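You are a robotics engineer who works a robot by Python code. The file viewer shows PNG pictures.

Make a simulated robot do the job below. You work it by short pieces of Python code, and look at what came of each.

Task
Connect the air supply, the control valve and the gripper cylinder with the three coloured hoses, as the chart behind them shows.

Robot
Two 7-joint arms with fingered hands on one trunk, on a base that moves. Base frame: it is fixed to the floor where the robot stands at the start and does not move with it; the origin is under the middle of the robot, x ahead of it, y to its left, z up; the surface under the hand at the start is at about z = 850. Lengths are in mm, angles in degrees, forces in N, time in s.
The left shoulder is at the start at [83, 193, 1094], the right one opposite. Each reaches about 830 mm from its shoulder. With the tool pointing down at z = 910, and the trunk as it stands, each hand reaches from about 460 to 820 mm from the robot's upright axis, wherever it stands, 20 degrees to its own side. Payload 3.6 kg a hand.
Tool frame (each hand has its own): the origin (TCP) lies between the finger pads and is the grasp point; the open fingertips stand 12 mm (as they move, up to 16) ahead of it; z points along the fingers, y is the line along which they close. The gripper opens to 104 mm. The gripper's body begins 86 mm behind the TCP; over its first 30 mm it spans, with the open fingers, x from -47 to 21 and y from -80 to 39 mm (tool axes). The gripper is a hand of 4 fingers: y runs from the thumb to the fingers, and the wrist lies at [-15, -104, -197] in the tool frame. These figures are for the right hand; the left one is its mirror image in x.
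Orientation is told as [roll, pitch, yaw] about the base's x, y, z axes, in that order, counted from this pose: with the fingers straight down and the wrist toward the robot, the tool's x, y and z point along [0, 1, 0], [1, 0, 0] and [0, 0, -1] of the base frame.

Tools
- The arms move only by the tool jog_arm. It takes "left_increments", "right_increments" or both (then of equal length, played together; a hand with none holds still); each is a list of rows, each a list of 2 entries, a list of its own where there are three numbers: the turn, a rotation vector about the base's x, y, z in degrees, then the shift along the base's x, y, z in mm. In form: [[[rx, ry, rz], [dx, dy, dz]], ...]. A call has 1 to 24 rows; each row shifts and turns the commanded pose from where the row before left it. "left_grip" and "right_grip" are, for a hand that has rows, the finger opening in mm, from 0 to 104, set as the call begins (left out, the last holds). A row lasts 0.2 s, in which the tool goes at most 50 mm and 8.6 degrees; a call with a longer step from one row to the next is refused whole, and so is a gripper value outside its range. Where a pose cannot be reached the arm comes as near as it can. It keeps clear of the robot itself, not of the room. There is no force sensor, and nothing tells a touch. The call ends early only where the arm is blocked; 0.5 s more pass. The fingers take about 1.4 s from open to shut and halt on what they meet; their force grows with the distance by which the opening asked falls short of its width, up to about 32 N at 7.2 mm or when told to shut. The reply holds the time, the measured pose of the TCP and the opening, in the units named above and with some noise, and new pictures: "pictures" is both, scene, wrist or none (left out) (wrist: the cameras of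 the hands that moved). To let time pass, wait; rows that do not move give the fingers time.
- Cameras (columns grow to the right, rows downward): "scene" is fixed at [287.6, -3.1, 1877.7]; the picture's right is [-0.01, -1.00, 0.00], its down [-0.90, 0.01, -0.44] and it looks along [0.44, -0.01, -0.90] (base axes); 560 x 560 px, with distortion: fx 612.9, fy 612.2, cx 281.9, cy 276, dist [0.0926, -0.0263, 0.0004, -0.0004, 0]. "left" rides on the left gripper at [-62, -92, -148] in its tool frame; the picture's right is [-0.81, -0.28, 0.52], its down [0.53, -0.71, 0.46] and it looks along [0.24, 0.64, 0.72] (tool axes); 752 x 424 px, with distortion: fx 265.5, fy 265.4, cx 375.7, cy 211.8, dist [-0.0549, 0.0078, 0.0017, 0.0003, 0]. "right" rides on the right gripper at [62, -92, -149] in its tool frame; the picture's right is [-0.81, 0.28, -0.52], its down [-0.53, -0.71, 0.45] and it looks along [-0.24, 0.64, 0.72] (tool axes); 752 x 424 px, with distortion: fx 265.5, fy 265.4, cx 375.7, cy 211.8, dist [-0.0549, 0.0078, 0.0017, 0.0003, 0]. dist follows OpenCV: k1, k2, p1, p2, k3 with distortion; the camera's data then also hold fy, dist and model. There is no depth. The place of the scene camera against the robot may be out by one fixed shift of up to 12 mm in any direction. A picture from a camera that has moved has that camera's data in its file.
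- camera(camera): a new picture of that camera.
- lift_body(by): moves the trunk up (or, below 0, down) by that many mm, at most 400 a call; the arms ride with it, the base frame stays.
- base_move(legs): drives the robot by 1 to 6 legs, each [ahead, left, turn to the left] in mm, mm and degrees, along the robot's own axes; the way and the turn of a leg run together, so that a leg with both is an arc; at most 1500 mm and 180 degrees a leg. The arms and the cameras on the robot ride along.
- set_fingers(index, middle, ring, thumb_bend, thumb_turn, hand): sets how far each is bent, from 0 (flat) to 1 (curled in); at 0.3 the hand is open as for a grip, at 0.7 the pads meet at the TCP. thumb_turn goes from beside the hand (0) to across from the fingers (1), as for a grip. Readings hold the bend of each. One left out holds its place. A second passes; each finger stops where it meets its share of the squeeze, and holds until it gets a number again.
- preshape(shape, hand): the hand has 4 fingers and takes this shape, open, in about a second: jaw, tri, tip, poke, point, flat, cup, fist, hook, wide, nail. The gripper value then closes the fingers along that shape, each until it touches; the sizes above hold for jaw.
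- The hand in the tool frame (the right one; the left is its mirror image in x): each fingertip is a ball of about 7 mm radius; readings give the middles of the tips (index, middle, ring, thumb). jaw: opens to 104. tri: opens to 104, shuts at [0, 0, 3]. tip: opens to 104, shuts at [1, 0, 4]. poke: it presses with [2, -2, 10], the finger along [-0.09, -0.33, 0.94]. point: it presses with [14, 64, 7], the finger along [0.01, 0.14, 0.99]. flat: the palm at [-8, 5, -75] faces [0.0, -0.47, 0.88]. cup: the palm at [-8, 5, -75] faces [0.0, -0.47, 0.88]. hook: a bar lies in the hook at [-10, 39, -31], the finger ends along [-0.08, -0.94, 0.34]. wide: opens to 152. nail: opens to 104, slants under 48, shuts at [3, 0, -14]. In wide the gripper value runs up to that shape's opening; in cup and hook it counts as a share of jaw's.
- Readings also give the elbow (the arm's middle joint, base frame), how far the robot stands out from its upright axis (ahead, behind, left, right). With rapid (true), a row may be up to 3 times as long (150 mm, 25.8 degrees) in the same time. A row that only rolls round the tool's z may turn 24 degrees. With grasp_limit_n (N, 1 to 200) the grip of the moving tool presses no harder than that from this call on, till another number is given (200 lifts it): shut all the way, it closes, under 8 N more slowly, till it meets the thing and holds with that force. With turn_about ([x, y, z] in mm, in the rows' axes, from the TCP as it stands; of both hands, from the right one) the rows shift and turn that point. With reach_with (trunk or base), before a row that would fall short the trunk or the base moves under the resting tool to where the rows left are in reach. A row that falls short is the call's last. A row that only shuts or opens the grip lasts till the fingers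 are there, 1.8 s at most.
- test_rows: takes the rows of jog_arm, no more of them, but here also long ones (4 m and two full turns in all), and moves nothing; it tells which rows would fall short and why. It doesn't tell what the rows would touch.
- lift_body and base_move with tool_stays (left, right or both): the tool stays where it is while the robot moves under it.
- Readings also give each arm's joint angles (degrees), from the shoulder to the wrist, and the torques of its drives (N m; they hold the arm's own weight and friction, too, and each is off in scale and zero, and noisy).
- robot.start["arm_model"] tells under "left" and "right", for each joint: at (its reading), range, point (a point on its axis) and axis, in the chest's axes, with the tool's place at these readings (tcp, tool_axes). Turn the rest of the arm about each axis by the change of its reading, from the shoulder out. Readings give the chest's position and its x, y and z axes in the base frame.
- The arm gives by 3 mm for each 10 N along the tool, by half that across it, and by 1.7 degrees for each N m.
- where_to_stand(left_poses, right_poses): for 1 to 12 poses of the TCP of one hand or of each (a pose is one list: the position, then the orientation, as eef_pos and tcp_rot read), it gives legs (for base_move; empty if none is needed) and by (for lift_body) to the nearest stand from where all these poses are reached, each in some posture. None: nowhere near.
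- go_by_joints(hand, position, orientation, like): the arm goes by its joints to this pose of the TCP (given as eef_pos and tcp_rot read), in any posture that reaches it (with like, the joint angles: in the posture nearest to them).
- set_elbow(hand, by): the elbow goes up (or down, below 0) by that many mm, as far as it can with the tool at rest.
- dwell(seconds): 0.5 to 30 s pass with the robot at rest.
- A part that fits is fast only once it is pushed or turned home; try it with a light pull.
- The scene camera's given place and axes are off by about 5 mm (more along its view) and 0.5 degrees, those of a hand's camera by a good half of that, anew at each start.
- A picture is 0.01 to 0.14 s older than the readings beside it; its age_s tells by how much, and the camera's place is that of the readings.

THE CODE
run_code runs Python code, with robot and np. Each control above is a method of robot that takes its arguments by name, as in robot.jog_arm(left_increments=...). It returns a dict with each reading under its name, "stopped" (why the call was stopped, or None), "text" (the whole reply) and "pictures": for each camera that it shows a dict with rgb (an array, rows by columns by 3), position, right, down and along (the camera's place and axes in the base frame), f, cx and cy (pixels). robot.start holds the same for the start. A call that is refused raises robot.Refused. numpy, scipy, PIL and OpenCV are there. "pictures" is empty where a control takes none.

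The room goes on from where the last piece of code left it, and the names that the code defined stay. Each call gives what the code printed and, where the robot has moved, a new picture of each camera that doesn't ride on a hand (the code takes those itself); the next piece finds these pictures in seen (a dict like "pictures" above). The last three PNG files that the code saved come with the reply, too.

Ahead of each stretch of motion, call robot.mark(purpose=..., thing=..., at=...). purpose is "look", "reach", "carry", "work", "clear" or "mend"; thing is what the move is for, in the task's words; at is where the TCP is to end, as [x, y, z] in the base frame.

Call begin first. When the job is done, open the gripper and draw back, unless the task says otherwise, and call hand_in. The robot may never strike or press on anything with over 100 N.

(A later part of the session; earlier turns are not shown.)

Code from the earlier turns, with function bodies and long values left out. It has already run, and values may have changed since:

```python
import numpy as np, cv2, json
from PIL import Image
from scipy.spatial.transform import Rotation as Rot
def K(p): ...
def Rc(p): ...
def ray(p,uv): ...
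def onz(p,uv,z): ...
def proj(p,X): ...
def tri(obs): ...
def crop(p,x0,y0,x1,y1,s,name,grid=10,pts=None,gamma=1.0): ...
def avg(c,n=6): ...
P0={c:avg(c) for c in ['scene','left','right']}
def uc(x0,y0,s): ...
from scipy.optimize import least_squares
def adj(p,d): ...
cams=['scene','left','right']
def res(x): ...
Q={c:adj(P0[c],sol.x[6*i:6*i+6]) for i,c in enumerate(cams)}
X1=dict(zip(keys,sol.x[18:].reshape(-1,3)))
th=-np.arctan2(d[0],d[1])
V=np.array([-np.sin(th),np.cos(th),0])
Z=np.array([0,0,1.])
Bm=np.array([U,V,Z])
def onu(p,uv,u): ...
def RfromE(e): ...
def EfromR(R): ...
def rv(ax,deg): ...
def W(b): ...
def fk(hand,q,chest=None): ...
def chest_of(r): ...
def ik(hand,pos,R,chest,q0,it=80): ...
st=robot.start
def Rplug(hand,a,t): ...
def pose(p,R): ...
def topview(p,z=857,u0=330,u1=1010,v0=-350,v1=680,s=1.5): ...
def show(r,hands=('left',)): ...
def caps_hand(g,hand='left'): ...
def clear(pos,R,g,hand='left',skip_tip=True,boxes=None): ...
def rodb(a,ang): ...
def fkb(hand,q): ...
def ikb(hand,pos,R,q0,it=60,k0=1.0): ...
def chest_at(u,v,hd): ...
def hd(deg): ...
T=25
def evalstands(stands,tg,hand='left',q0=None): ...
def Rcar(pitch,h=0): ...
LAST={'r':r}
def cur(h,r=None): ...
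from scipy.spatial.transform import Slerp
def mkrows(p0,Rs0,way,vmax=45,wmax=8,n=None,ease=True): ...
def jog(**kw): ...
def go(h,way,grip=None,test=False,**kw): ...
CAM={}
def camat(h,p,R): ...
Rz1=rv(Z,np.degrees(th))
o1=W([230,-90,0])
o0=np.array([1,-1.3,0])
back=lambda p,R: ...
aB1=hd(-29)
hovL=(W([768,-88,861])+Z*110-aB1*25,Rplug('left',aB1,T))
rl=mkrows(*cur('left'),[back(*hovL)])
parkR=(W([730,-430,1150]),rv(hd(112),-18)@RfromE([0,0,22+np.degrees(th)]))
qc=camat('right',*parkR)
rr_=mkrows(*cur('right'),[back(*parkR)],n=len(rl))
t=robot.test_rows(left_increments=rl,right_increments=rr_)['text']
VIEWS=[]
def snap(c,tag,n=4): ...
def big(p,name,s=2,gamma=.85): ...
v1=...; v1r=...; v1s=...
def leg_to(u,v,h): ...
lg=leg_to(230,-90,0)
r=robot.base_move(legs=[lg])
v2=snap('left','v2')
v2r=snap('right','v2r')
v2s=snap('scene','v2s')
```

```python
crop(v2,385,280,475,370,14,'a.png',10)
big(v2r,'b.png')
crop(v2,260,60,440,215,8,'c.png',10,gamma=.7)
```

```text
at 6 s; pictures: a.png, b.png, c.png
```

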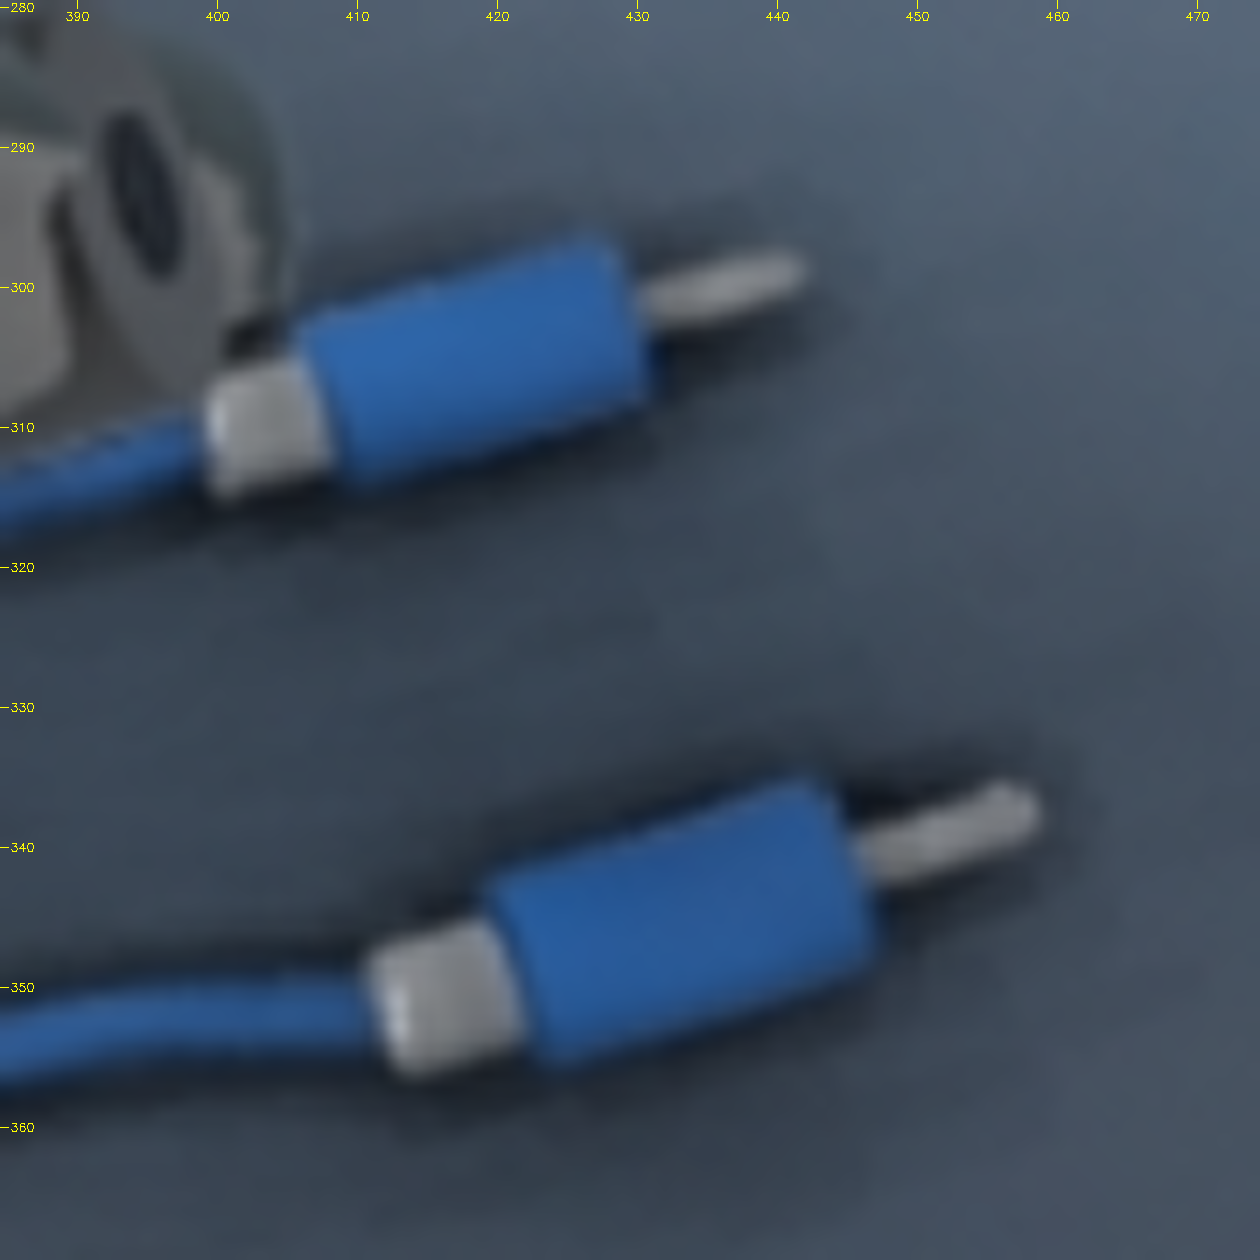

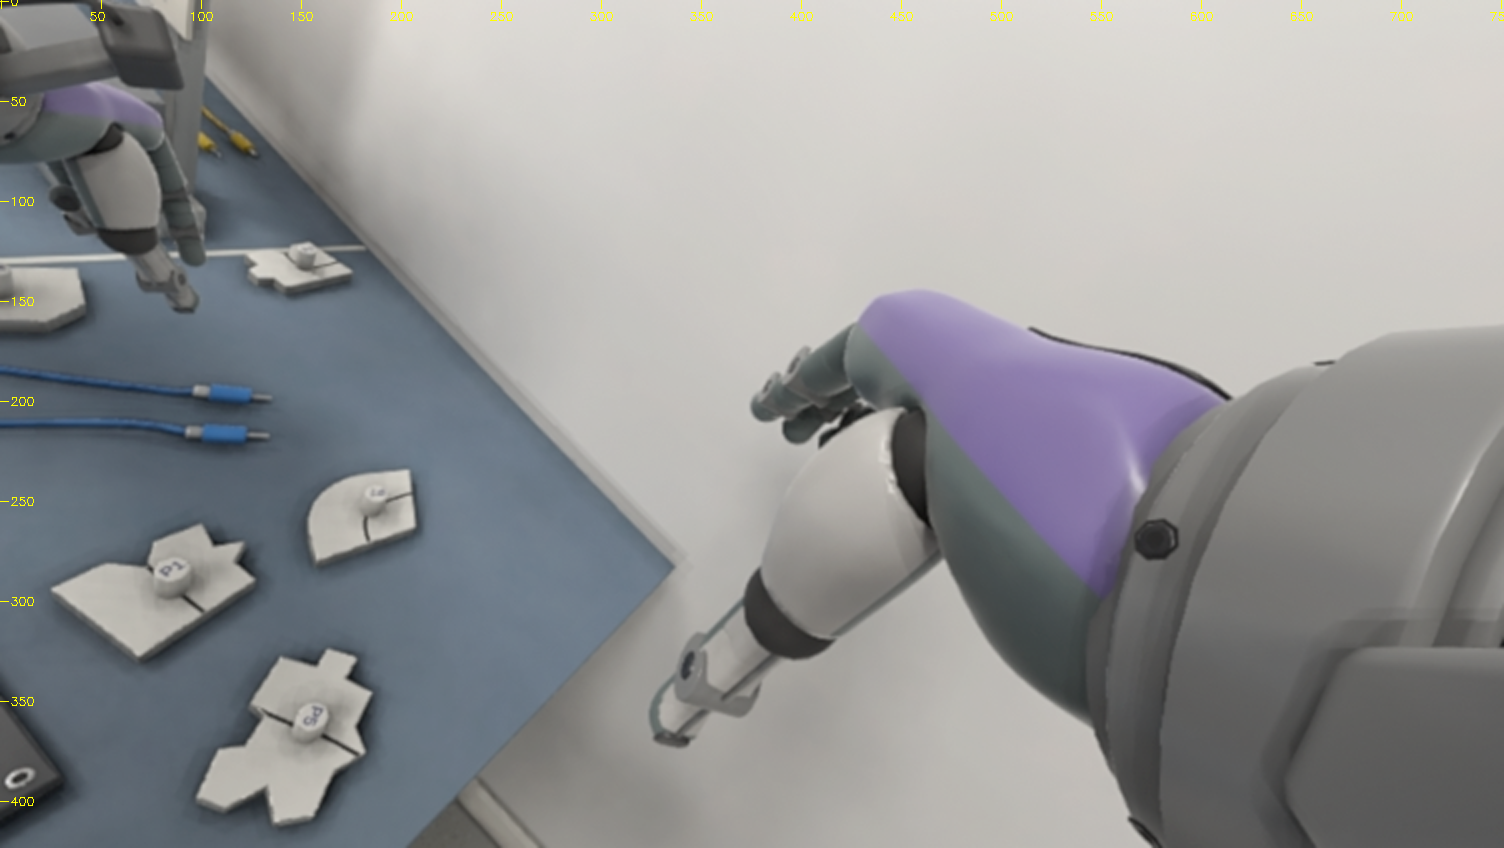

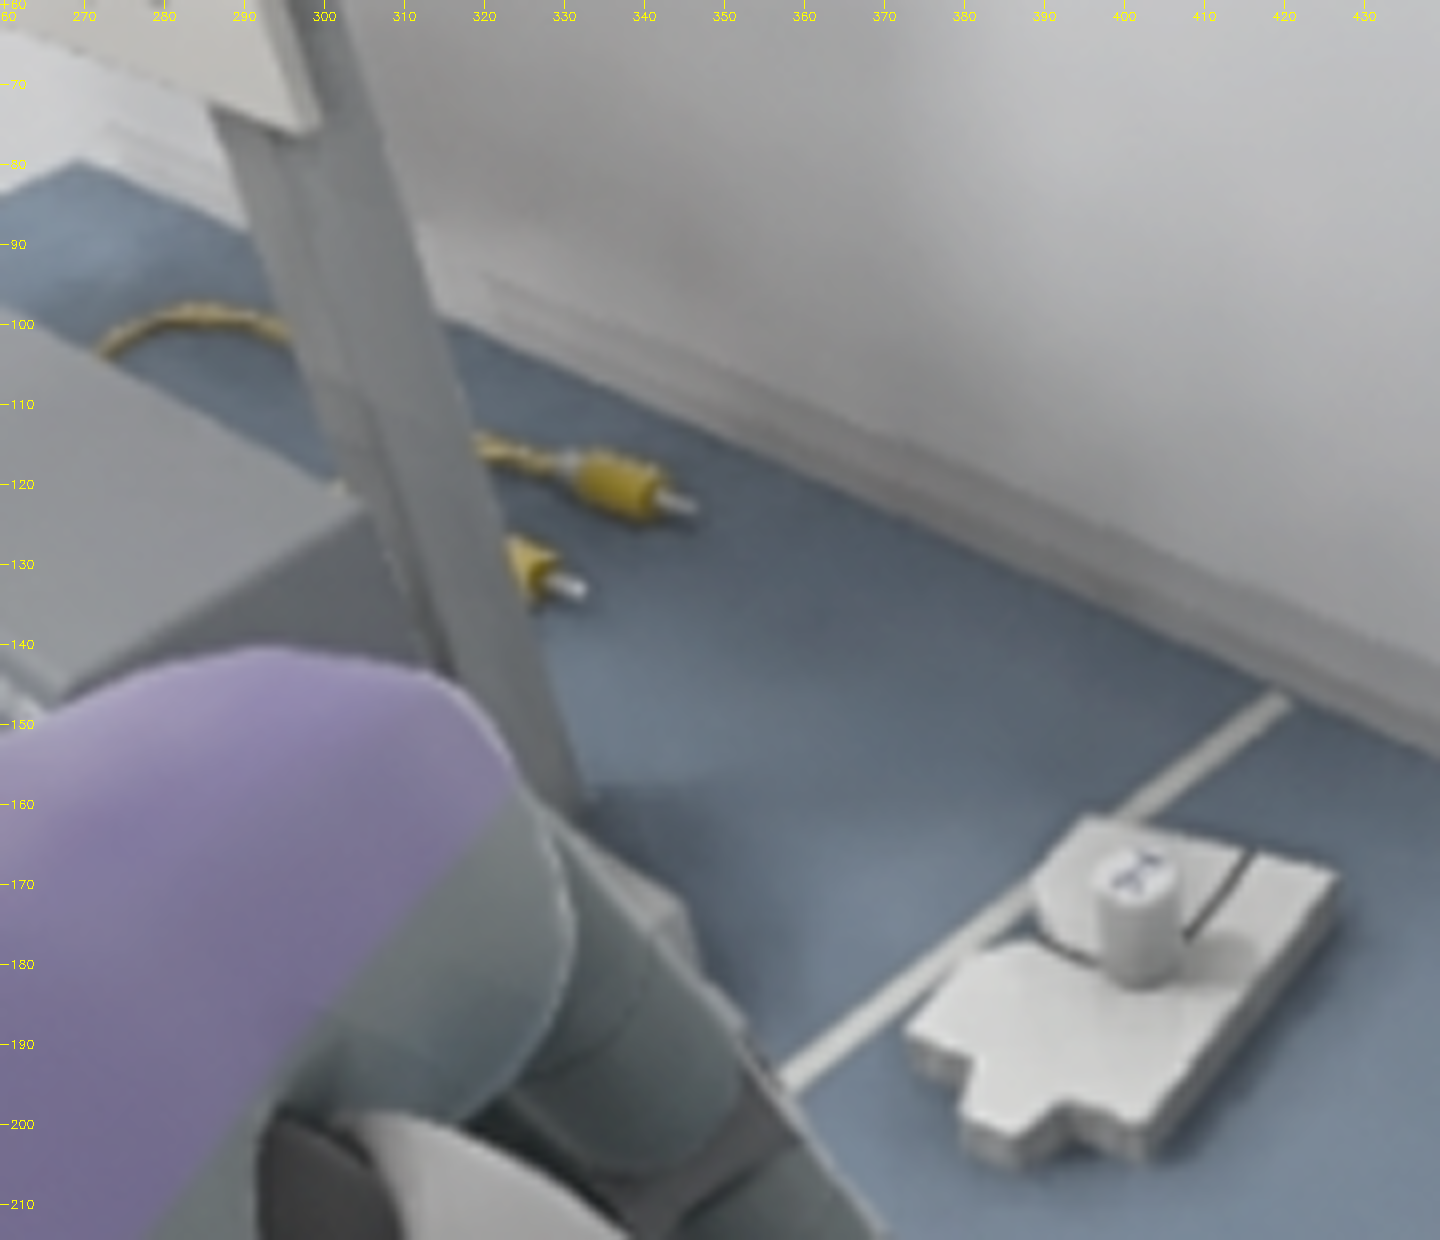

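```python
for c in cams: P0[c].update(tag=c[0].upper()+'0',cam=c)
VW={'S0':P0['scene'],'L0':P0['left'],'R0':P0['right'],'L1':v1,'R1':v1r,'S1':v1s,'L2':v2,'R2':v2r}
STAND={'S0':0,'L0':0,'R0':0,'L1':0,'R1':0,'S1':0,'L2':1,'R2':1}
def projv(p,X):
    Xc=(np.asarray(X,float)-p['position'])@Rc(p);n=Xc[...,:2]/np.maximum(Xc[...,2:],1e-3);x,y=n[...,0],n[...,1];r2=np.minimum(x*x+y*y,9);k=p['dist'];f=1+k[0]*r2+k[1]*r2**2
    return np.stack([(x*f+2*k[2]*x*y+k[3]*(r2+2*x*x))*p['f']+p['cx'],(y*f+k[2]*(r2+2*y*y)+2*k[3]*x*y)*p['fy']+p['cy']],-1)
def rect(p,c,e1,e2,half,res):
    g=np.arange(-half,half+1e-6,res);a,b=np.meshgrid(g,g);uv=projv(p,c+a[...,None]*e1+b[...,None]*e2).astype(np.float32)
    return cv2.remap(p['rgb'].astype(np.float32),uv[...,0],uv[...,1],cv2.INTER_CUBIC,borderMode=cv2.BORDER_REPLICATE),g
def peak(m):
    i,j=np.unravel_index(np.argmax(m[1:-1,1:-1]),(m.shape[0]-2,m.shape[1]-2));i+=1;j+=1
    f=lambda a,b,c:.5*(a-c)/(a-2*b+c-1e-12)
    return i+f(m[i-1,j],m[i,j],m[i+1,j]),j+f(m[i,j-1],m[i,j],m[i,j+1]),m[i,j]
def fit_port(p,c,half=19):
    im,g=rect(p,c,-V,-Z,half,.25);y=(im[...,0]+im[...,1])/2-im[...,2]
    t=np.arange(-11,11.01,.25);rr=np.hypot(*np.meshgrid(t,t));tm=cv2.GaussianBlur(((rr>5.3)&(rr<8)).astype(np.float32),(0,0),3)
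    i,j,s=peak(cv2.matchTemplate(y,tm,cv2.TM_CCOEFF_NORMED))
    X=c+(-V)*(g[0]+11+j*.25)+(-Z)*(g[0]+11+i*.25);return projv(p,X),s,X
PORT={k:X1[k] for k in['P','R','A','B','OPEN','CLOSE']};PORT['AIR']=W([765,559,917])
OB={}
vis={'S0':list(PORT),'L0':['R','A','B','OPEN','CLOSE'],'R0':['P','R','A','B','OPEN','CLOSE'],'L1':list(PORT),'R1':['P','R','A','B','OPEN','CLOSE']}
for t,ks in vis.items():
    p=Q['scene'] if t=='S0' else VW[t]
    for k in ks:
        uv,s,X=fit_port(p,PORT[k]);print(t,k,uv,round(float(s),2),Bm@X)
        if s>.5:OB.setdefault(k,{})[t]=uv
ims=[topview(VW[t] if t!='S1' else dict(Q['scene'],rgb=v1s['rgb']),z=858,u0=520,u1=1000,v0=-320,v1=420,s=1.0) for t in['S1','L0','R0','L1','R1','L2','R2']]
ims.append(ims[0]*0)
Image.fromarray(np.vstack([np.hstack(ims[i:i+2]) for i in(0,2,4,6)])).save('a.png')
```

```text
S0 P [139.2 223.6] 0.66 [765.  465.1 916.3]
S0 R [160.  228.4] 0.66 [765.1 425.9 916.4]
S0 A [181.  233.4] 0.66 [765.1 386.3 915.7]
S0 B [202.2 238.4] 0.67 [765.  346.6 915.8]
S0 OPEN [247.7 249.2] 0.65 [764.4 261.9 916.4]
S0 CLOSE [296.3 260.5] 0.68 [765.3 173.2 914.4]
S0 AIR [ 89.6 211.8] 0.58 [765.  559.1 917. ]
L0 R [390.8 195. ] 0.66 [765.1 425.  919.3]
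L0 A [407.1 188.6] 0.66 [765.1 385.8 919. ]
L0 B [424.4 181.9] 0.7 [765.  346.4 918.4]
L0 OPEN [464.2 166. ] 0.74 [764.4 262.5 918.9]
L0 CLOSE [511.7 147.1] 0.76 [765.3 173.2 917.8]
R0 P [139.1  20.9] 0.64 [765.  470.2 915.6]
R0 R [153.4  35.3] 0.64 [765.1 430.6 914.9]
R0 A [167.5  49.4] 0.64 [765.1 391.3 914.4]
R0 B [182.   63.8] 0.66 [765.  351.1 914.4]
R0 OPEN [213.1  94.6] 0.67 [764.4 265.6 914.7]
R0 CLOSE [246.4 127.6] 0.68 [765.3 177.  912.9]
L1 P [425.6  74.5] 0.68 [765.  456.  918.4]
L1 R [439.3  81.3] 0.75 [765.1 417.6 918.5]
L1 A [454.5  88.9] 0.81 [765.1 379.  918.6]
L1 B [471.4  97.5] 0.81 [765.  340.2 918.8]
L1 OPEN [514.9 120.1] 0.88 [764.4 257.2 919.3]
L1 CLOSE [575.3 152.6] 0.92 [765.3 170.2 918.8]
L1 AIR [398.5  61.4] 0.46 [765.  545.6 917.6]
R1 P [212.1  82.8] 0.48 [765.  468.9 913. ]
R1 R [218.1  91.7] 0.53 [765.1 428.3 913.6]
R1 A [224.  101.2] 0.52 [765.1 388.8 913.3]
R1 B [230.4 111.2] 0.59 [765.  348.3 913.2]
R1 OPEN [244.8 133.6] 0.59 [764.4 263.6 913.7]
R1 CLOSE [262.1 160.3] 0.64 [765.3 174.5 912.8]
at 6 s; pictures: a.png
```

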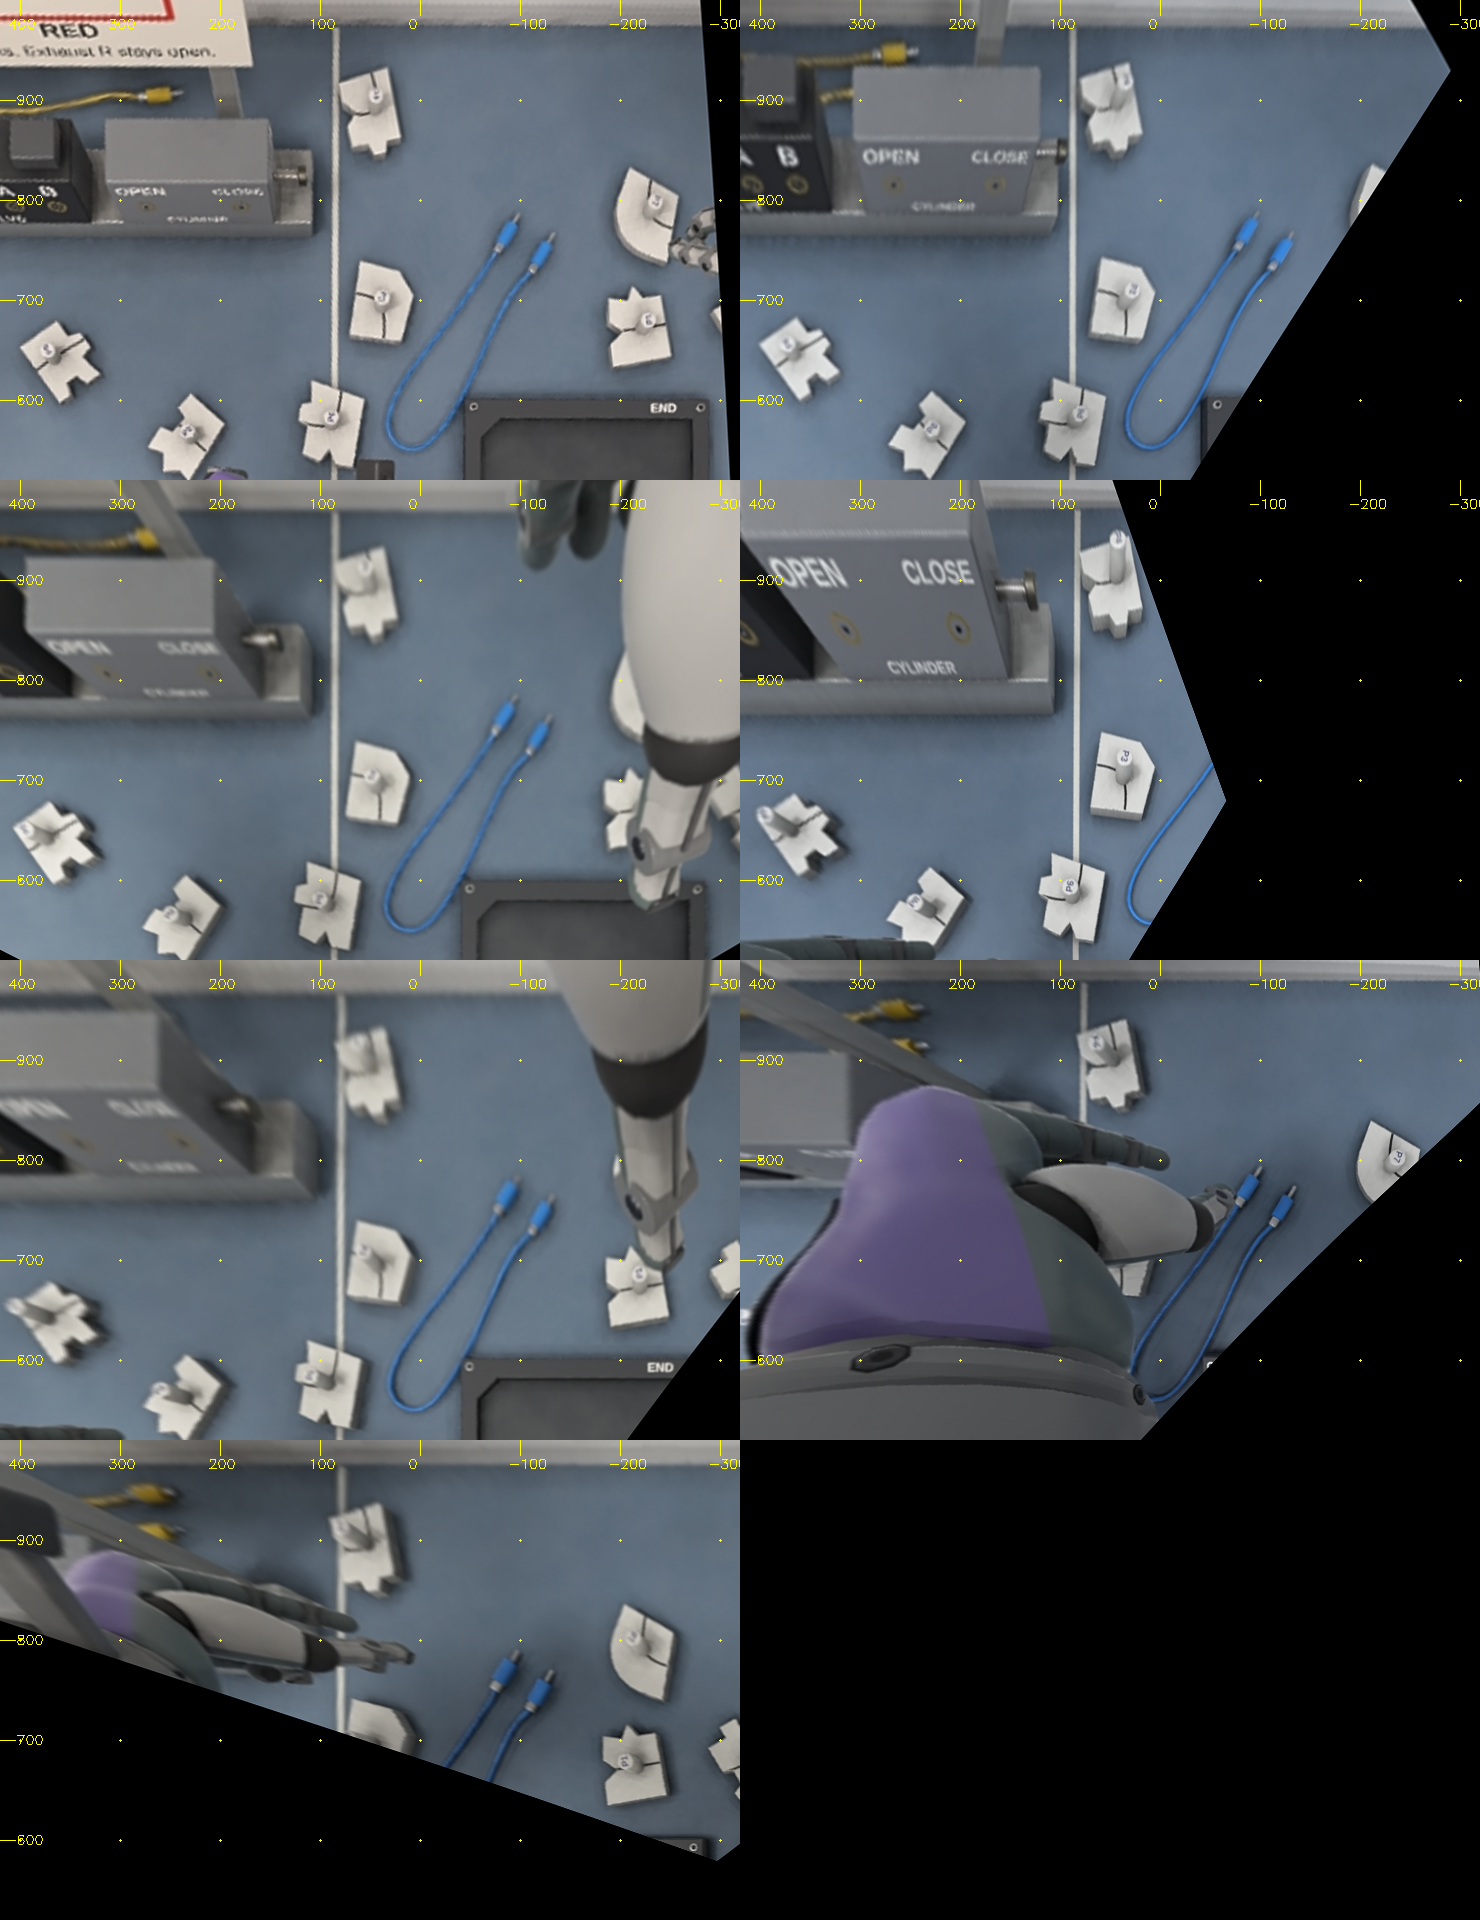

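```python
def colmap(rgb,col):
    f=rgb.astype(np.float32);R,G,B=f[...,0],f[...,1],f[...,2]
    return {'blue':B-R,'red':R-(G+B)/2,'yellow':(R+G)/2-B}[col]
def plug_centroid(p,X,a,col):
    # centre of the coloured body, matched in a plane facing the camera
    d=X-p['position'];D=np.linalg.norm(d);d/=D;e1=a-d*(a@d);sn=np.linalg.norm(e1);e1/=sn;e2=np.cross(d,e1)
    im,g=rect(p,X,e1,e2,30,.25);y=colmap(im,col);t=np.arange(-18,18.01,.25);A,B=np.meshgrid(t,t)
    m=(np.abs(B)<6.3)&(np.abs(A)<11.5*sn+abs(a@d)*np.sqrt(np.maximum(6.3**2-B*B,0)))
    tm=cv2.GaussianBlur(m.astype(np.float32),(0,0),max(1,.8*D/p['f']/.25))
    i,j,s=peak(cv2.matchTemplate(y,tm,cv2.TM_CCOEFF_NORMED))
    return projv(p,X+e1*(g[0]+18+j*.25)+e2*(g[0]+18+i*.25)),float(s)
PV=lambda t: dict(Q['scene'],rgb=VW[t]['rgb']) if t[0]=='S' else VW[t]
for k,X,a,col,ts in[('B1',X1['blue1'],hd(-29),'blue',['S0','L0','R0','R1','L2','R2']),('B2',X1['blue2'],hd(-29),'blue',['S0','L0','R0','R1','L2','R2']),('Rd1',X1['red1'],hd(80),'red',['S0','L0']),('Rd2',X1['red2'],hd(80),'red',['S0','L0']),('Yf',W([944,264,857]),-V,'yellow',['L0','L2','R2'])]:
    for t in ts:
        uv,s=plug_centroid(PV(t),X,a,col);OB.setdefault(k,{})[t]=uv;print(k,t,uv,round(s,2))
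KN={'P2':([362,642],['S1','L0','R0','L1','R1']),'P8':([229,563],['S1','L0','R0','L1','R1']),'P6':([89,577],['S1','L0','R0','L1','R1']),'P3':([39,696],['S1','L0','R0','L1','R1']),'P4':([45,895],['S1','L0','R0','L1','R1','L2','R2']),'P7':([-230,793],['S1','L2','R2']),'P1':([-224,675],['S1','R1','R2'])}
tiles=[];ORG={}
for k,(b,ts) in KN.items():
    row=[]
    for t in['S1','L0','R0','L1','R1','L2','R2']:
        if t in ts:
            c=np.round(projv(PV(t),W([*b,877]))).astype(int)-14;c[0]=min(c[0],VW[t]['rgb'].shape[1]-28);c[1]=min(c[1],VW[t]['rgb'].shape[0]-28);ORG[k,t]=c
            row.append(crop(VW[t],c[0],c[1],c[0]+28,c[1]+28,8,None,0,gamma=1.8))
        else:row.append(np.zeros((224,224,3),np.uint8))
    tiles.append(np.hstack(row))
Image.fromarray(np.vstack(tiles)).save('a.png')
```

```text
B1 S0 [437.3 306.8] 0.94
B1 L0 [672.7 105.5] 0.88
B1 R0 [333.2 234.6] 0.94
B1 R1 [312.3 272.1] 0.95
B1 L2 [418.6 304.9] 0.96
B1 R2 [115.1 196.2] 0.97
B2 S0 [455.2 321.6] 0.95
B2 L0 [706.9 103.7] 0.89
B2 R0 [339.4 252.3] 0.94
B2 R1 [313.6 290.2] 0.95
B2 L2 [433.3 345.2] 0.97
B2 R2 [112.  216.1] 0.98
Rd1 S0 [137.1 396.2] 0.98
Rd1 L0 [448.6 336.4] 0.99
Rd2 S0 [124.2 417.2] 0.98
Rd2 L0 [448.6 361.9] 0.99
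Yf L0 [451.4 128. ] 0.99
Yf L2 [337.2 120.2] 0.95
Yf R2 [120.4  70.6] 0.97
Traceback (most recent call last):
  File "code17", line 24, in <module>
    row.append(crop(VW[t],c[0],c[1],c[0]+28,c[1]+28,8,None,0,gamma=1.8))
               ~~~~^^^^^^^^^^^^^^^^^^^^^^^^^^^^^^^^^^^^^^^^^^^^^^^^^^^^
  File "code2", line 25, in crop
    im=cv2.resize(im,None,fx=s,fy=s,interpolation=cv2.INTER_CUBIC)
cv2.error: OpenCV(4.12.0) /io/opencv/modules/imgproc/src/resize.cpp:4208: error: (-215:Assertion failed) !ssize.empty() in function 'resize'
at 6 s; pictures: none, as the robot has not moved
```

```python
tiles=[];ORG={};TT=['S1','L0','R0','L1','R1','L2','R2']
for k,(b,ts) in KN.items():
    row=[]
    for t in TT:
        if t in ts:
            c=np.round(projv(PV(t),W([*b,877]))).astype(int)-14;c=np.clip(c,0,np.array(VW[t]['rgb'].shape[1::-1])-28);ORG[k,t]=c
            row.append(crop(VW[t],c[0],c[1],c[0]+28,c[1]+28,8,None,0,gamma=1.8))
        else:row.append(np.zeros((224,224,3),np.uint8))
    tiles.append(np.hstack(row))
Image.fromarray(np.vstack(tiles)).save('a.png')
```

```text
at 6 s; pictures: a.png
```

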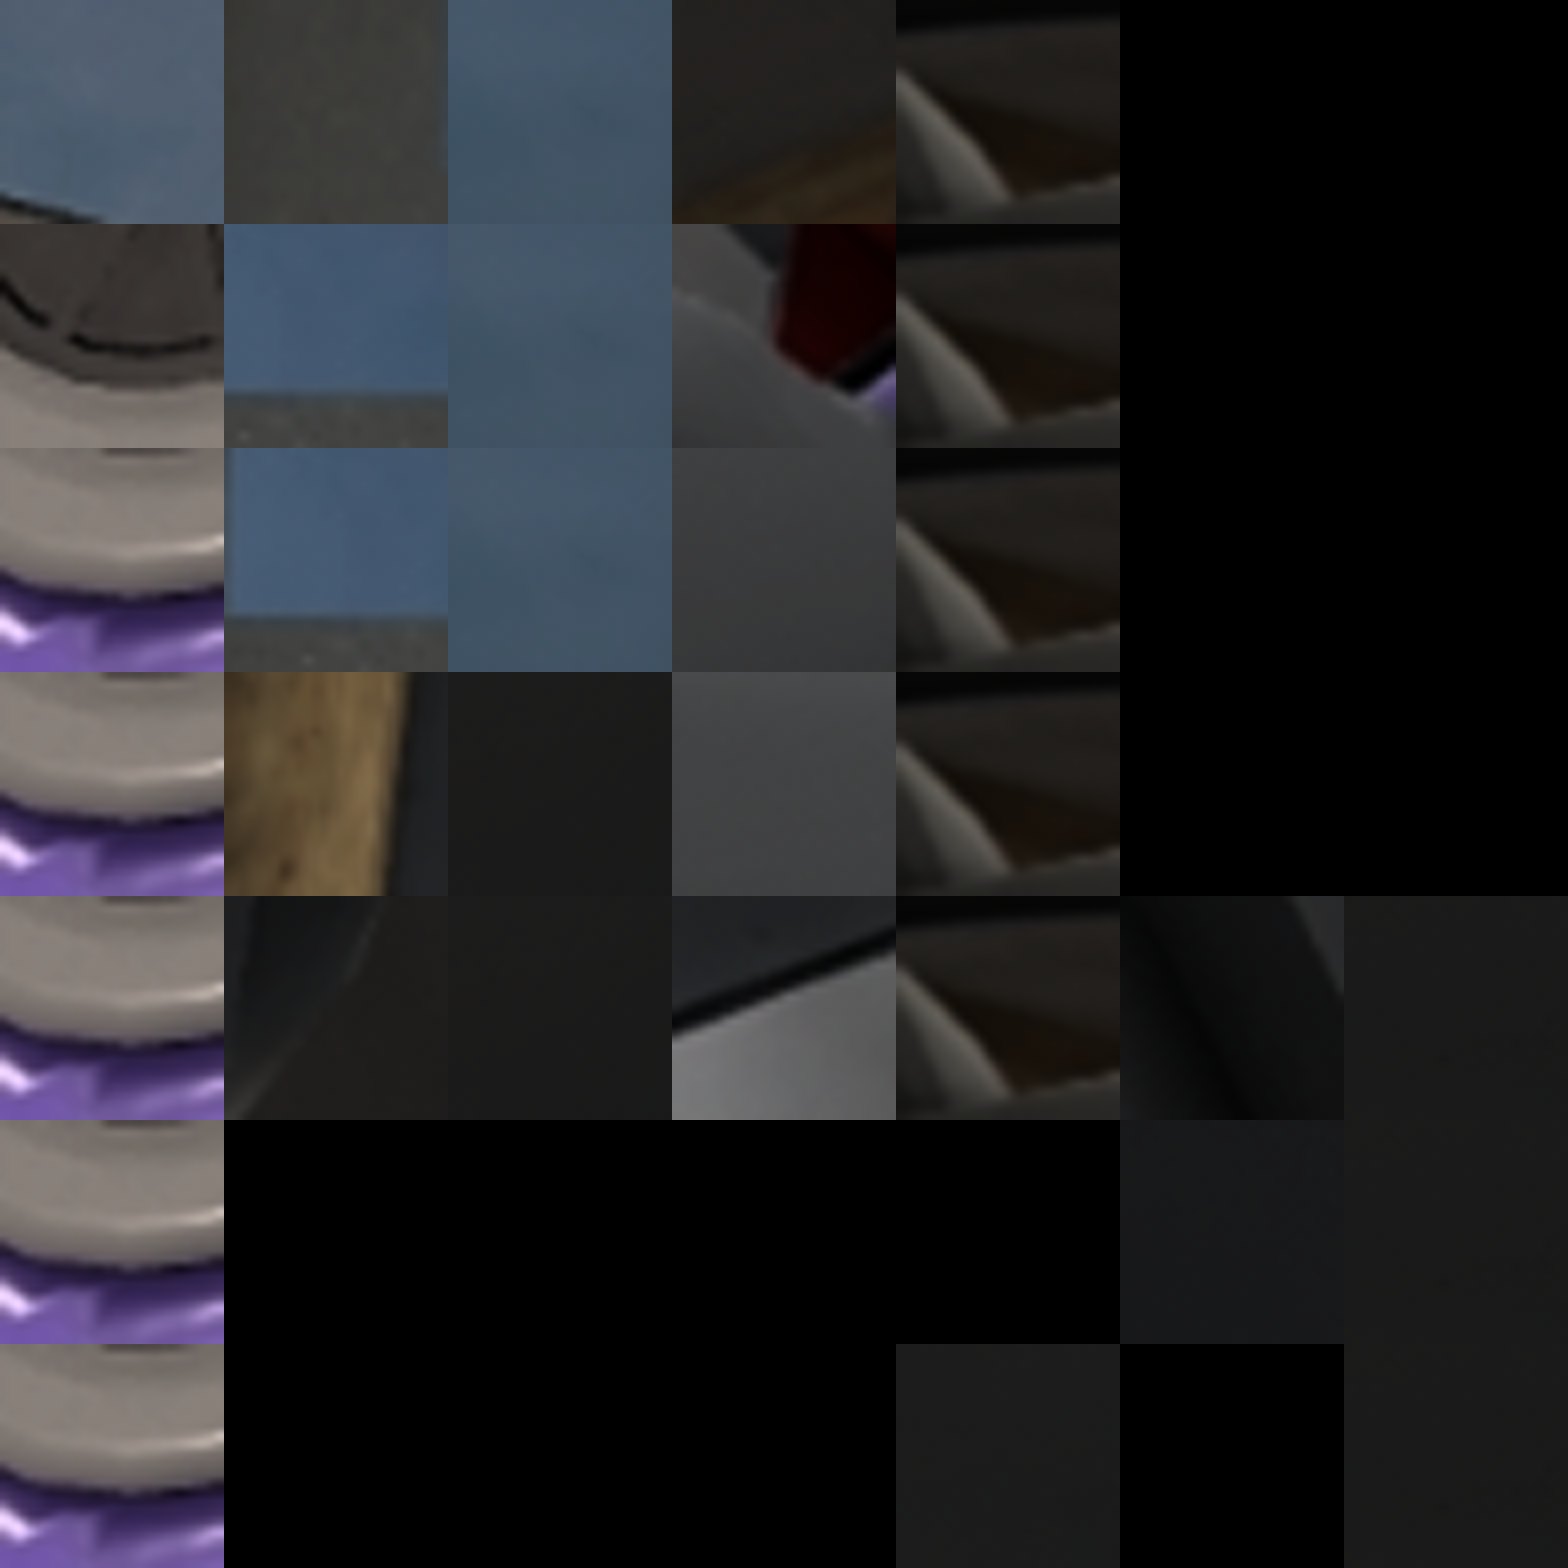

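```python
KN={k:(b[::-1],ts) for k,(b,ts) in KN.items()}
tiles=[];ORG={}
for k,(b,ts) in KN.items():
    row=[]
    for t in TT:
        if t in ts:
            c=np.round(projv(PV(t),W([*b,877]))).astype(int)-14;c=np.clip(c,0,np.array(VW[t]['rgb'].shape[1::-1])-28);ORG[k,t]=c
            row.append(crop(VW[t],c[0],c[1],c[0]+28,c[1]+28,8,None,0,gamma=1.8))
        else:row.append(np.zeros((224,224,3),np.uint8))
    tiles.append(np.hstack(row))
Image.fromarray(np.vstack(tiles)).save('a.png')
```

```text
at 6 s; pictures: a.png
```

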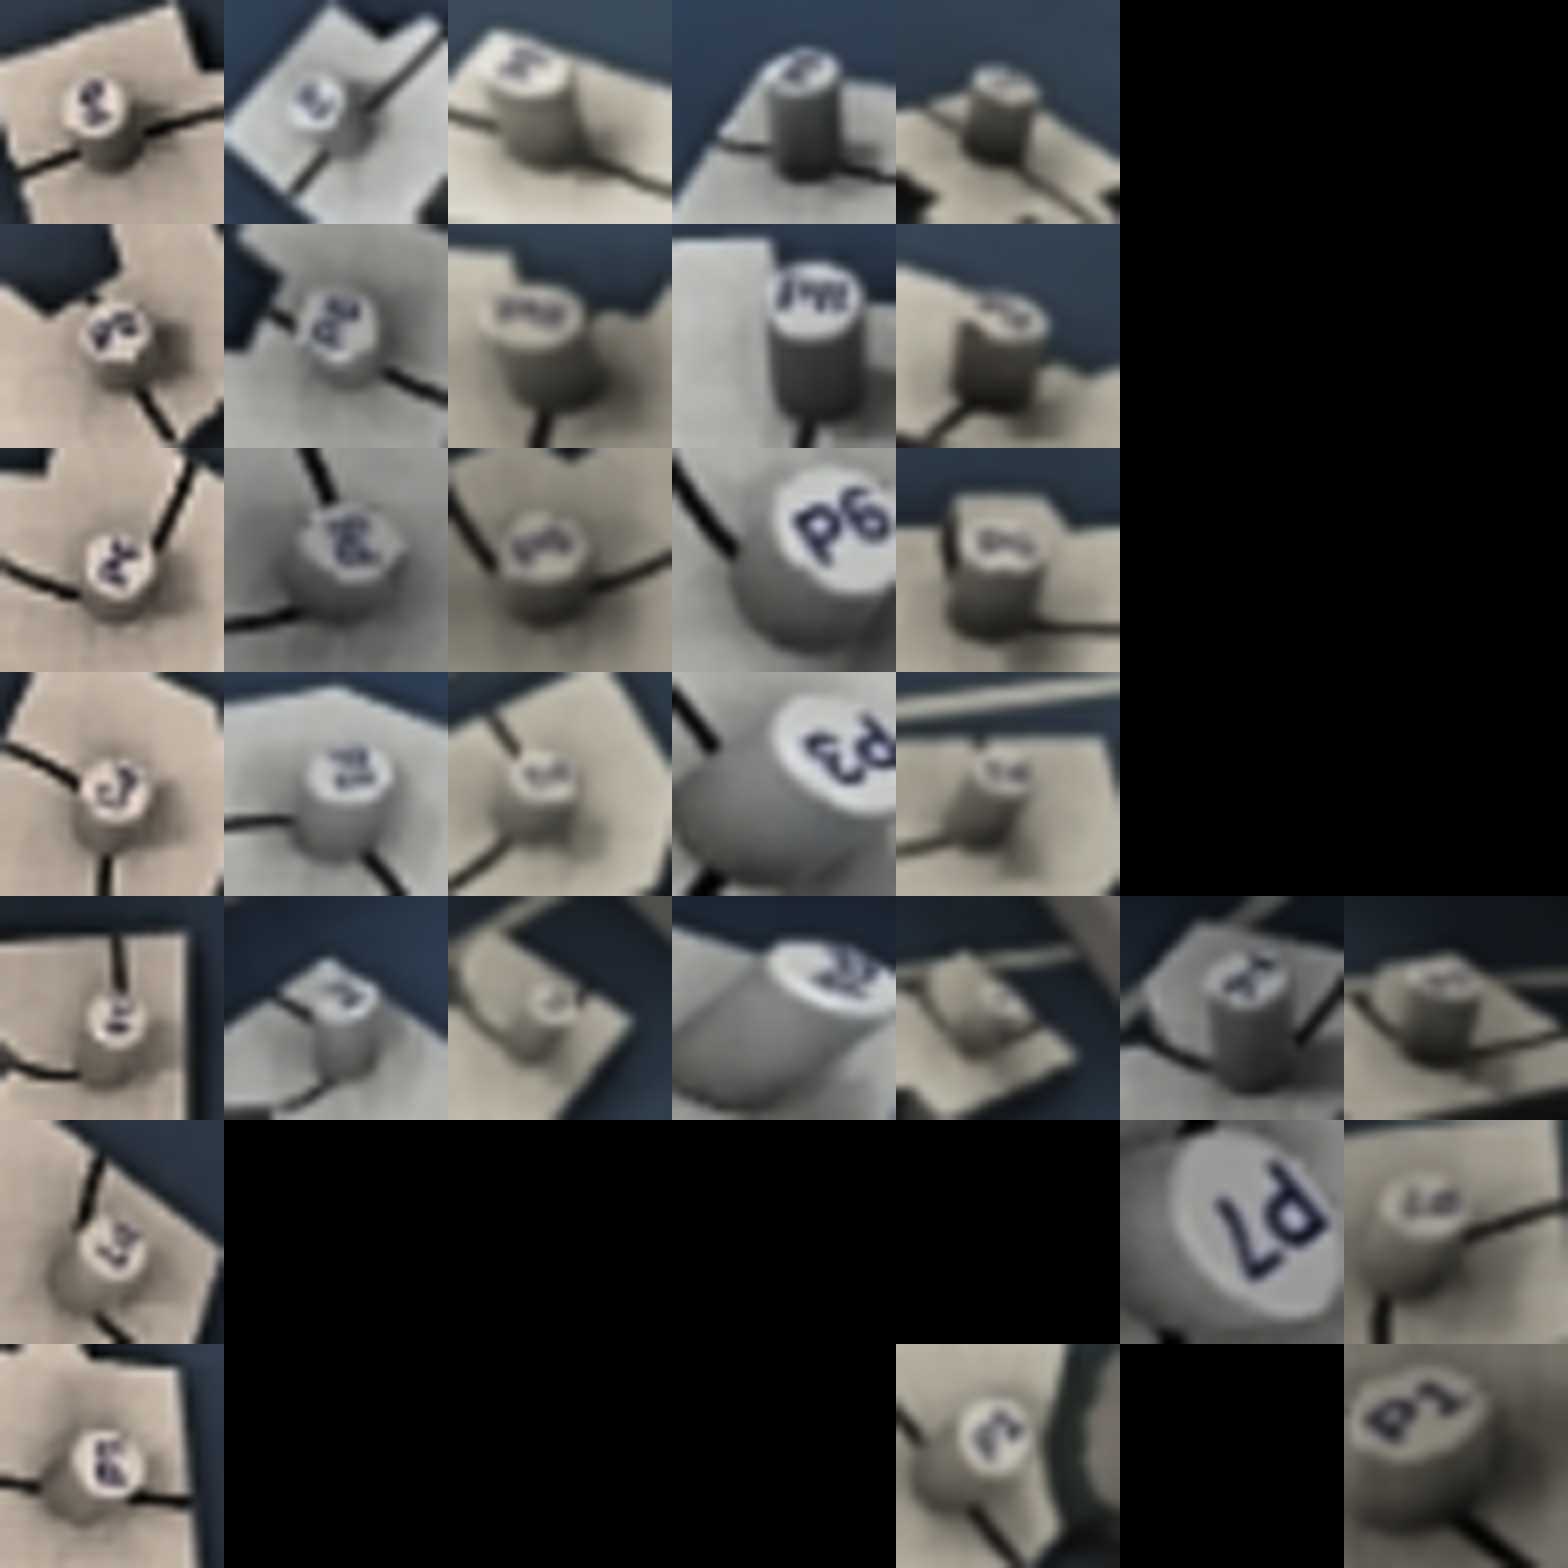

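```python
kp={'P2':dict(S1=(95,106),L0=(315,101),R0=(527,67),L1=(802,70),R1=(1002,84)),'P8':dict(S1=(115,333),L0=(338,326),R0=(532,317),L1=(814,299),R1=(1003,316)),
'P6':dict(S1=(118,564),L0=(350,543),R0=(542,547),L1=(842,528),R1=(1002,547)),'P3':dict(S1=(115,791),L0=(350,770),R0=(544,774),L1=(848,754),R1=(1001,773)),
'P4':dict(S1=(115,1020),L0=(345,997),R0=(552,1003),L1=(838,975),R1=(1000,1000),L2=(1247,980),R2=(1442,981)),'P7':dict(S1=(114,1246),L2=(1262,1224),R2=(1425,1204)),'P1':dict(S1=(108,1464),R1=(995,1436),R2=(1418,1412))}
for k,d in kp.items():
    for t,xy in d.items():OB.setdefault('k'+k,{})[t]=ORG[k,t]+(np.array(xy)%224+.5)/8-.5
c1=uc(385,40,12);OB['AIR']['L1']=np.array(c1(161,254))
PTS={k:tri([(PV(t),uv) for t,uv in o.items()])[0] for k,o in OB.items()}
for k in('Rd1','Rd2'):PTS[k]=onz(Q['scene'],OB[k]['S0'],857)
CAL={'S':np.zeros(6),'L':np.zeros(6),'R':np.zeros(6)};SOFF={0:np.zeros(3)};VOFF={}
def corr(p,t,cal=None,so=None,vo=None):
    cal=CAL[t[0]] if cal is None else cal;R=Rc(p);pos=np.array(p['position'])+R@cal[:3];R=R@Rot.from_rotvec(np.radians(cal[3:])).as_matrix()
    if t[0]!='S':
        so=SOFF.get(STAND[t],np.zeros(3)) if so is None else so;vo=VOFF.get(t,np.zeros(6)) if vo is None else vo
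        Rz=rv(Z,so[2]);c=np.array([300.,-100,0]);pos=Rz@(pos-c)+c+[so[0],so[1],0]+vo[:3];R=Rot.from_rotvec(np.radians(vo[3:])).as_matrix()@Rz@R
    q=dict(p);q['position']=pos;q['right'],q['down'],q['along']=R.T;return q
def BA(verbose=True,sv=(.3,.06),ss=(1.5,.15)):
    ks=list(OB);vs=[t for t in VW if t[0]!='S'];ss_=sorted(set(STAND.values())-{0})
    x0=np.concatenate([CAL[c] for c in'SLR']+[SOFF.get(s,np.zeros(3)) for s in ss_]+[VOFF.get(t,np.zeros(6)) for t in vs]+[PTS[k] for k in ks])
    i1=18+3*len(ss_);i2=i1+6*len(vs)
    byv={t:[(i,OB[k][t]) for i,k in enumerate(ks) if t in OB[k]] for t in VW}
    def un(x):
        return dict(zip('SLR',x[:18].reshape(3,6))),{0:np.zeros(3),**dict(zip(ss_,x[18:i1].reshape(-1,3)))},dict(zip(vs,x[i1:i2].reshape(-1,6))),x[i2:].reshape(-1,3)
    def f(x,rep=False):
        cal,so,vo,Xs=un(x);r=[cal['S']/[8,8,8,.5,.5,.5],cal['L']/[2,2,2,.3,.3,.3],cal['R']/[2,2,2,.3,.3,.3]]
        r+=[so[s]/[ss[0],ss[0],ss[1]] for s in ss_]+[vo[t]/np.repeat(sv,3) for t in vs]
        for t,l in byv.items():
            if not l:continue
            q=corr(VW[t],t,cal[t[0]],so[STAND[t]],vo.get(t));e=projv(q,Xs[[i for i,_ in l]])-np.array([uv for _,uv in l]);r.append(e.ravel()/.25)
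            if rep:print(t,'rms',round(float(np.sqrt((e**2).mean())),2),[(ks[l[j][0]],e[j]) for j in range(len(l)) if np.abs(e[j]).max()>.6])
        zp=np.array([Xs[ks.index(k),2] for k in('B1','B2','Rd1','Rd2','Yf')]);r.append((zp-zp.mean())/.3)
        zk=np.array([Xs[i,2] for i,k in enumerate(ks) if k[0]=='k']);r.append((zk-zk.mean())/.3)
        return np.concatenate(r)
    s=least_squares(f,x0,loss='soft_l1',f_scale=1.5,x_scale='jac');cal,so,vo,Xs=un(s.x)
    CAL.update(cal);SOFF.update(so);VOFF.update(vo);PTS.update(zip(ks,Xs));sd=np.sqrt(np.diag(np.linalg.inv(s.jac.T@s.jac)))
    if verbose:
        f(s.x,True)
        with np.printoptions(precision=2):
            print('L',CAL['L'],'+-',sd[6:12]);print('R',CAL['R'],'+-',sd[12:18]);print(SOFF)
        for i,k in enumerate(ks):print(k,Bm@PTS[k],sd[i2+3*i:i2+3*i+3])
BA()
```

```text
S0 rms 0.05 []
L0 rms 0.15 []
R0 rms 0.11 []
L1 rms 0.12 []
R1 rms 0.15 []
S1 rms 0.14 []
L2 rms 0.11 []
R2 rms 0.1 []
L [-2.55  0.05  0.12  0.29 -0.04 -0.06] +- [0.97 0.94 1.3  0.09 0.1  0.12]
R [ 1.65 -2.47 -0.12  0.01  0.37 -0.07] +- [1.4  1.21 1.32 0.11 0.11 0.11]
{0: array([0., 0., 0.]), 1: array([-1.04, -1.18,  0.02])}
P [771.7 469.6 915.7] [1.4 1.3 1.7]
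R [771.8 429.9 915.5] [1.2 1.1 1.6]
A [771.4 389.8 915.7] [1.2 1.  1.6]
B [771.3 349.9 915.6] [1.1 1.  1.6]
OPEN [770.7 264.7 915.8] [1.  0.9 1.6]
CLOSE [770.6 174.9 915.6] [1.  0.8 1.6]
AIR [772.3 564.8 915.6] [1.6 1.5 1.8]
B1 [772.3 -86.1 859.2] [1.2 1.  1.6]
B2 [ 751.9 -120.4  859.1] [1.2 1.1 1.6]
Rd1 [482.9 376.7 859.1] [1.  1.2 1.6]
Rd2 [444.9 384.4 859.1] [1.  1.2 1.6]
Yf [951.2 268.1 859. ] [1.6 1.2 1.6]
kP2 [646.3 367.8 884.6] [1.  1.  1.6]
kP8 [566.  230.6 884.6] [0.8 0.9 1.6]
kP6 [579.8  90.  884.5] [0.8 0.8 1.6]
kP3 [697.2  40.2 884.6] [0.9 0.8 1.6]
kP4 [896.2  46.5 884.5] [1.2 1.  1.6]
kP7 [ 791.8 -227.4  884.7] [1.4 1.3 1.5]
kP1 [ 675.7 -220.1  884.5] [1.3 1.2 1.6]
at 6 s; pictures: none, as the robot has not moved
```

```python
def CV(t): return corr(VW[t],t)
C=uc(385,280,14);q=CV('L2')
for nm,pts_ in dict(B1=[(208,436),(316,412),(640,318),(808,268),(465,265+0),(485,445)],B2=[(378,1016),(507,975),(853,862),(1042,806)]).items():
    print(nm,[Bm@onz(q,C(*xy),859.1) for xy in pts_])
for k in['B1','B2']:
    im,g=rect(q,PTS[k],hd(-30),hd(-120),32,.0625);Image.fromarray(np.clip(im,0,255).astype(np.uint8)[256:768]).save(k+'.png')
def circ(p,c,r,n=40):
    d=c-p['position'];d/=np.linalg.norm(d);e1=np.cross(d,Z);e1/=np.linalg.norm(e1);e2=np.cross(d,e1);a=np.linspace(0,2*np.pi,n,endpoint=False)
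    return projv(p,c+r*(np.cos(a)[:,None]*e1+np.sin(a)[:,None]*e2))
def dots(im,x0,y0,s,pts,col=(0,255,0)):
    for a in np.reshape(pts,(-1,2)):cv2.circle(im,(int(round((a[0]-x0+.5)*s-.5)),int(round((a[1]-y0+.5)*s-.5))),1,col,-1)
    return im
qq=corr(VW['L2'],'L2',so=np.zeros(3),vo=np.zeros(6));p,R=cur('left');tips=np.array(LAST['r']['left_fingertips'])
im=crop(v2,345,205,425,325,8,None,10,gamma=.6)
for tp in tips[[0,3]]:dots(im,345,205,8,circ(qq,p+R@tp,7))
qr=corr(VW['R2'],'R2',so=np.zeros(3),vo=np.zeros(6));im2=crop(v2r,50,70,130,190,8,None,10,gamma=.6)
for tp in tips:dots(im2,50,70,8,circ(qr,p+R@tp,7))
Image.fromarray(np.hstack([im,im2])).save('a.png')
```

```text
B1 [array([754.6, -75.5, 859.1]), array([761.2, -80.1, 859.1]), array([782.2, -92.9, 859.1]), array([793.3, -99.6, 859.1]), array([776.8, -80.9, 859.1]), array([767.5, -90.6, 859.1])]
B2 [array([ 733.5, -109.6,  859.1]), array([ 741.2, -114.2,  859.1]), array([ 762.3, -126.4,  859.1]), array([ 773.6, -133.4,  859.1])]
at 6 s; pictures: B1.png, B2.png, a.png
```

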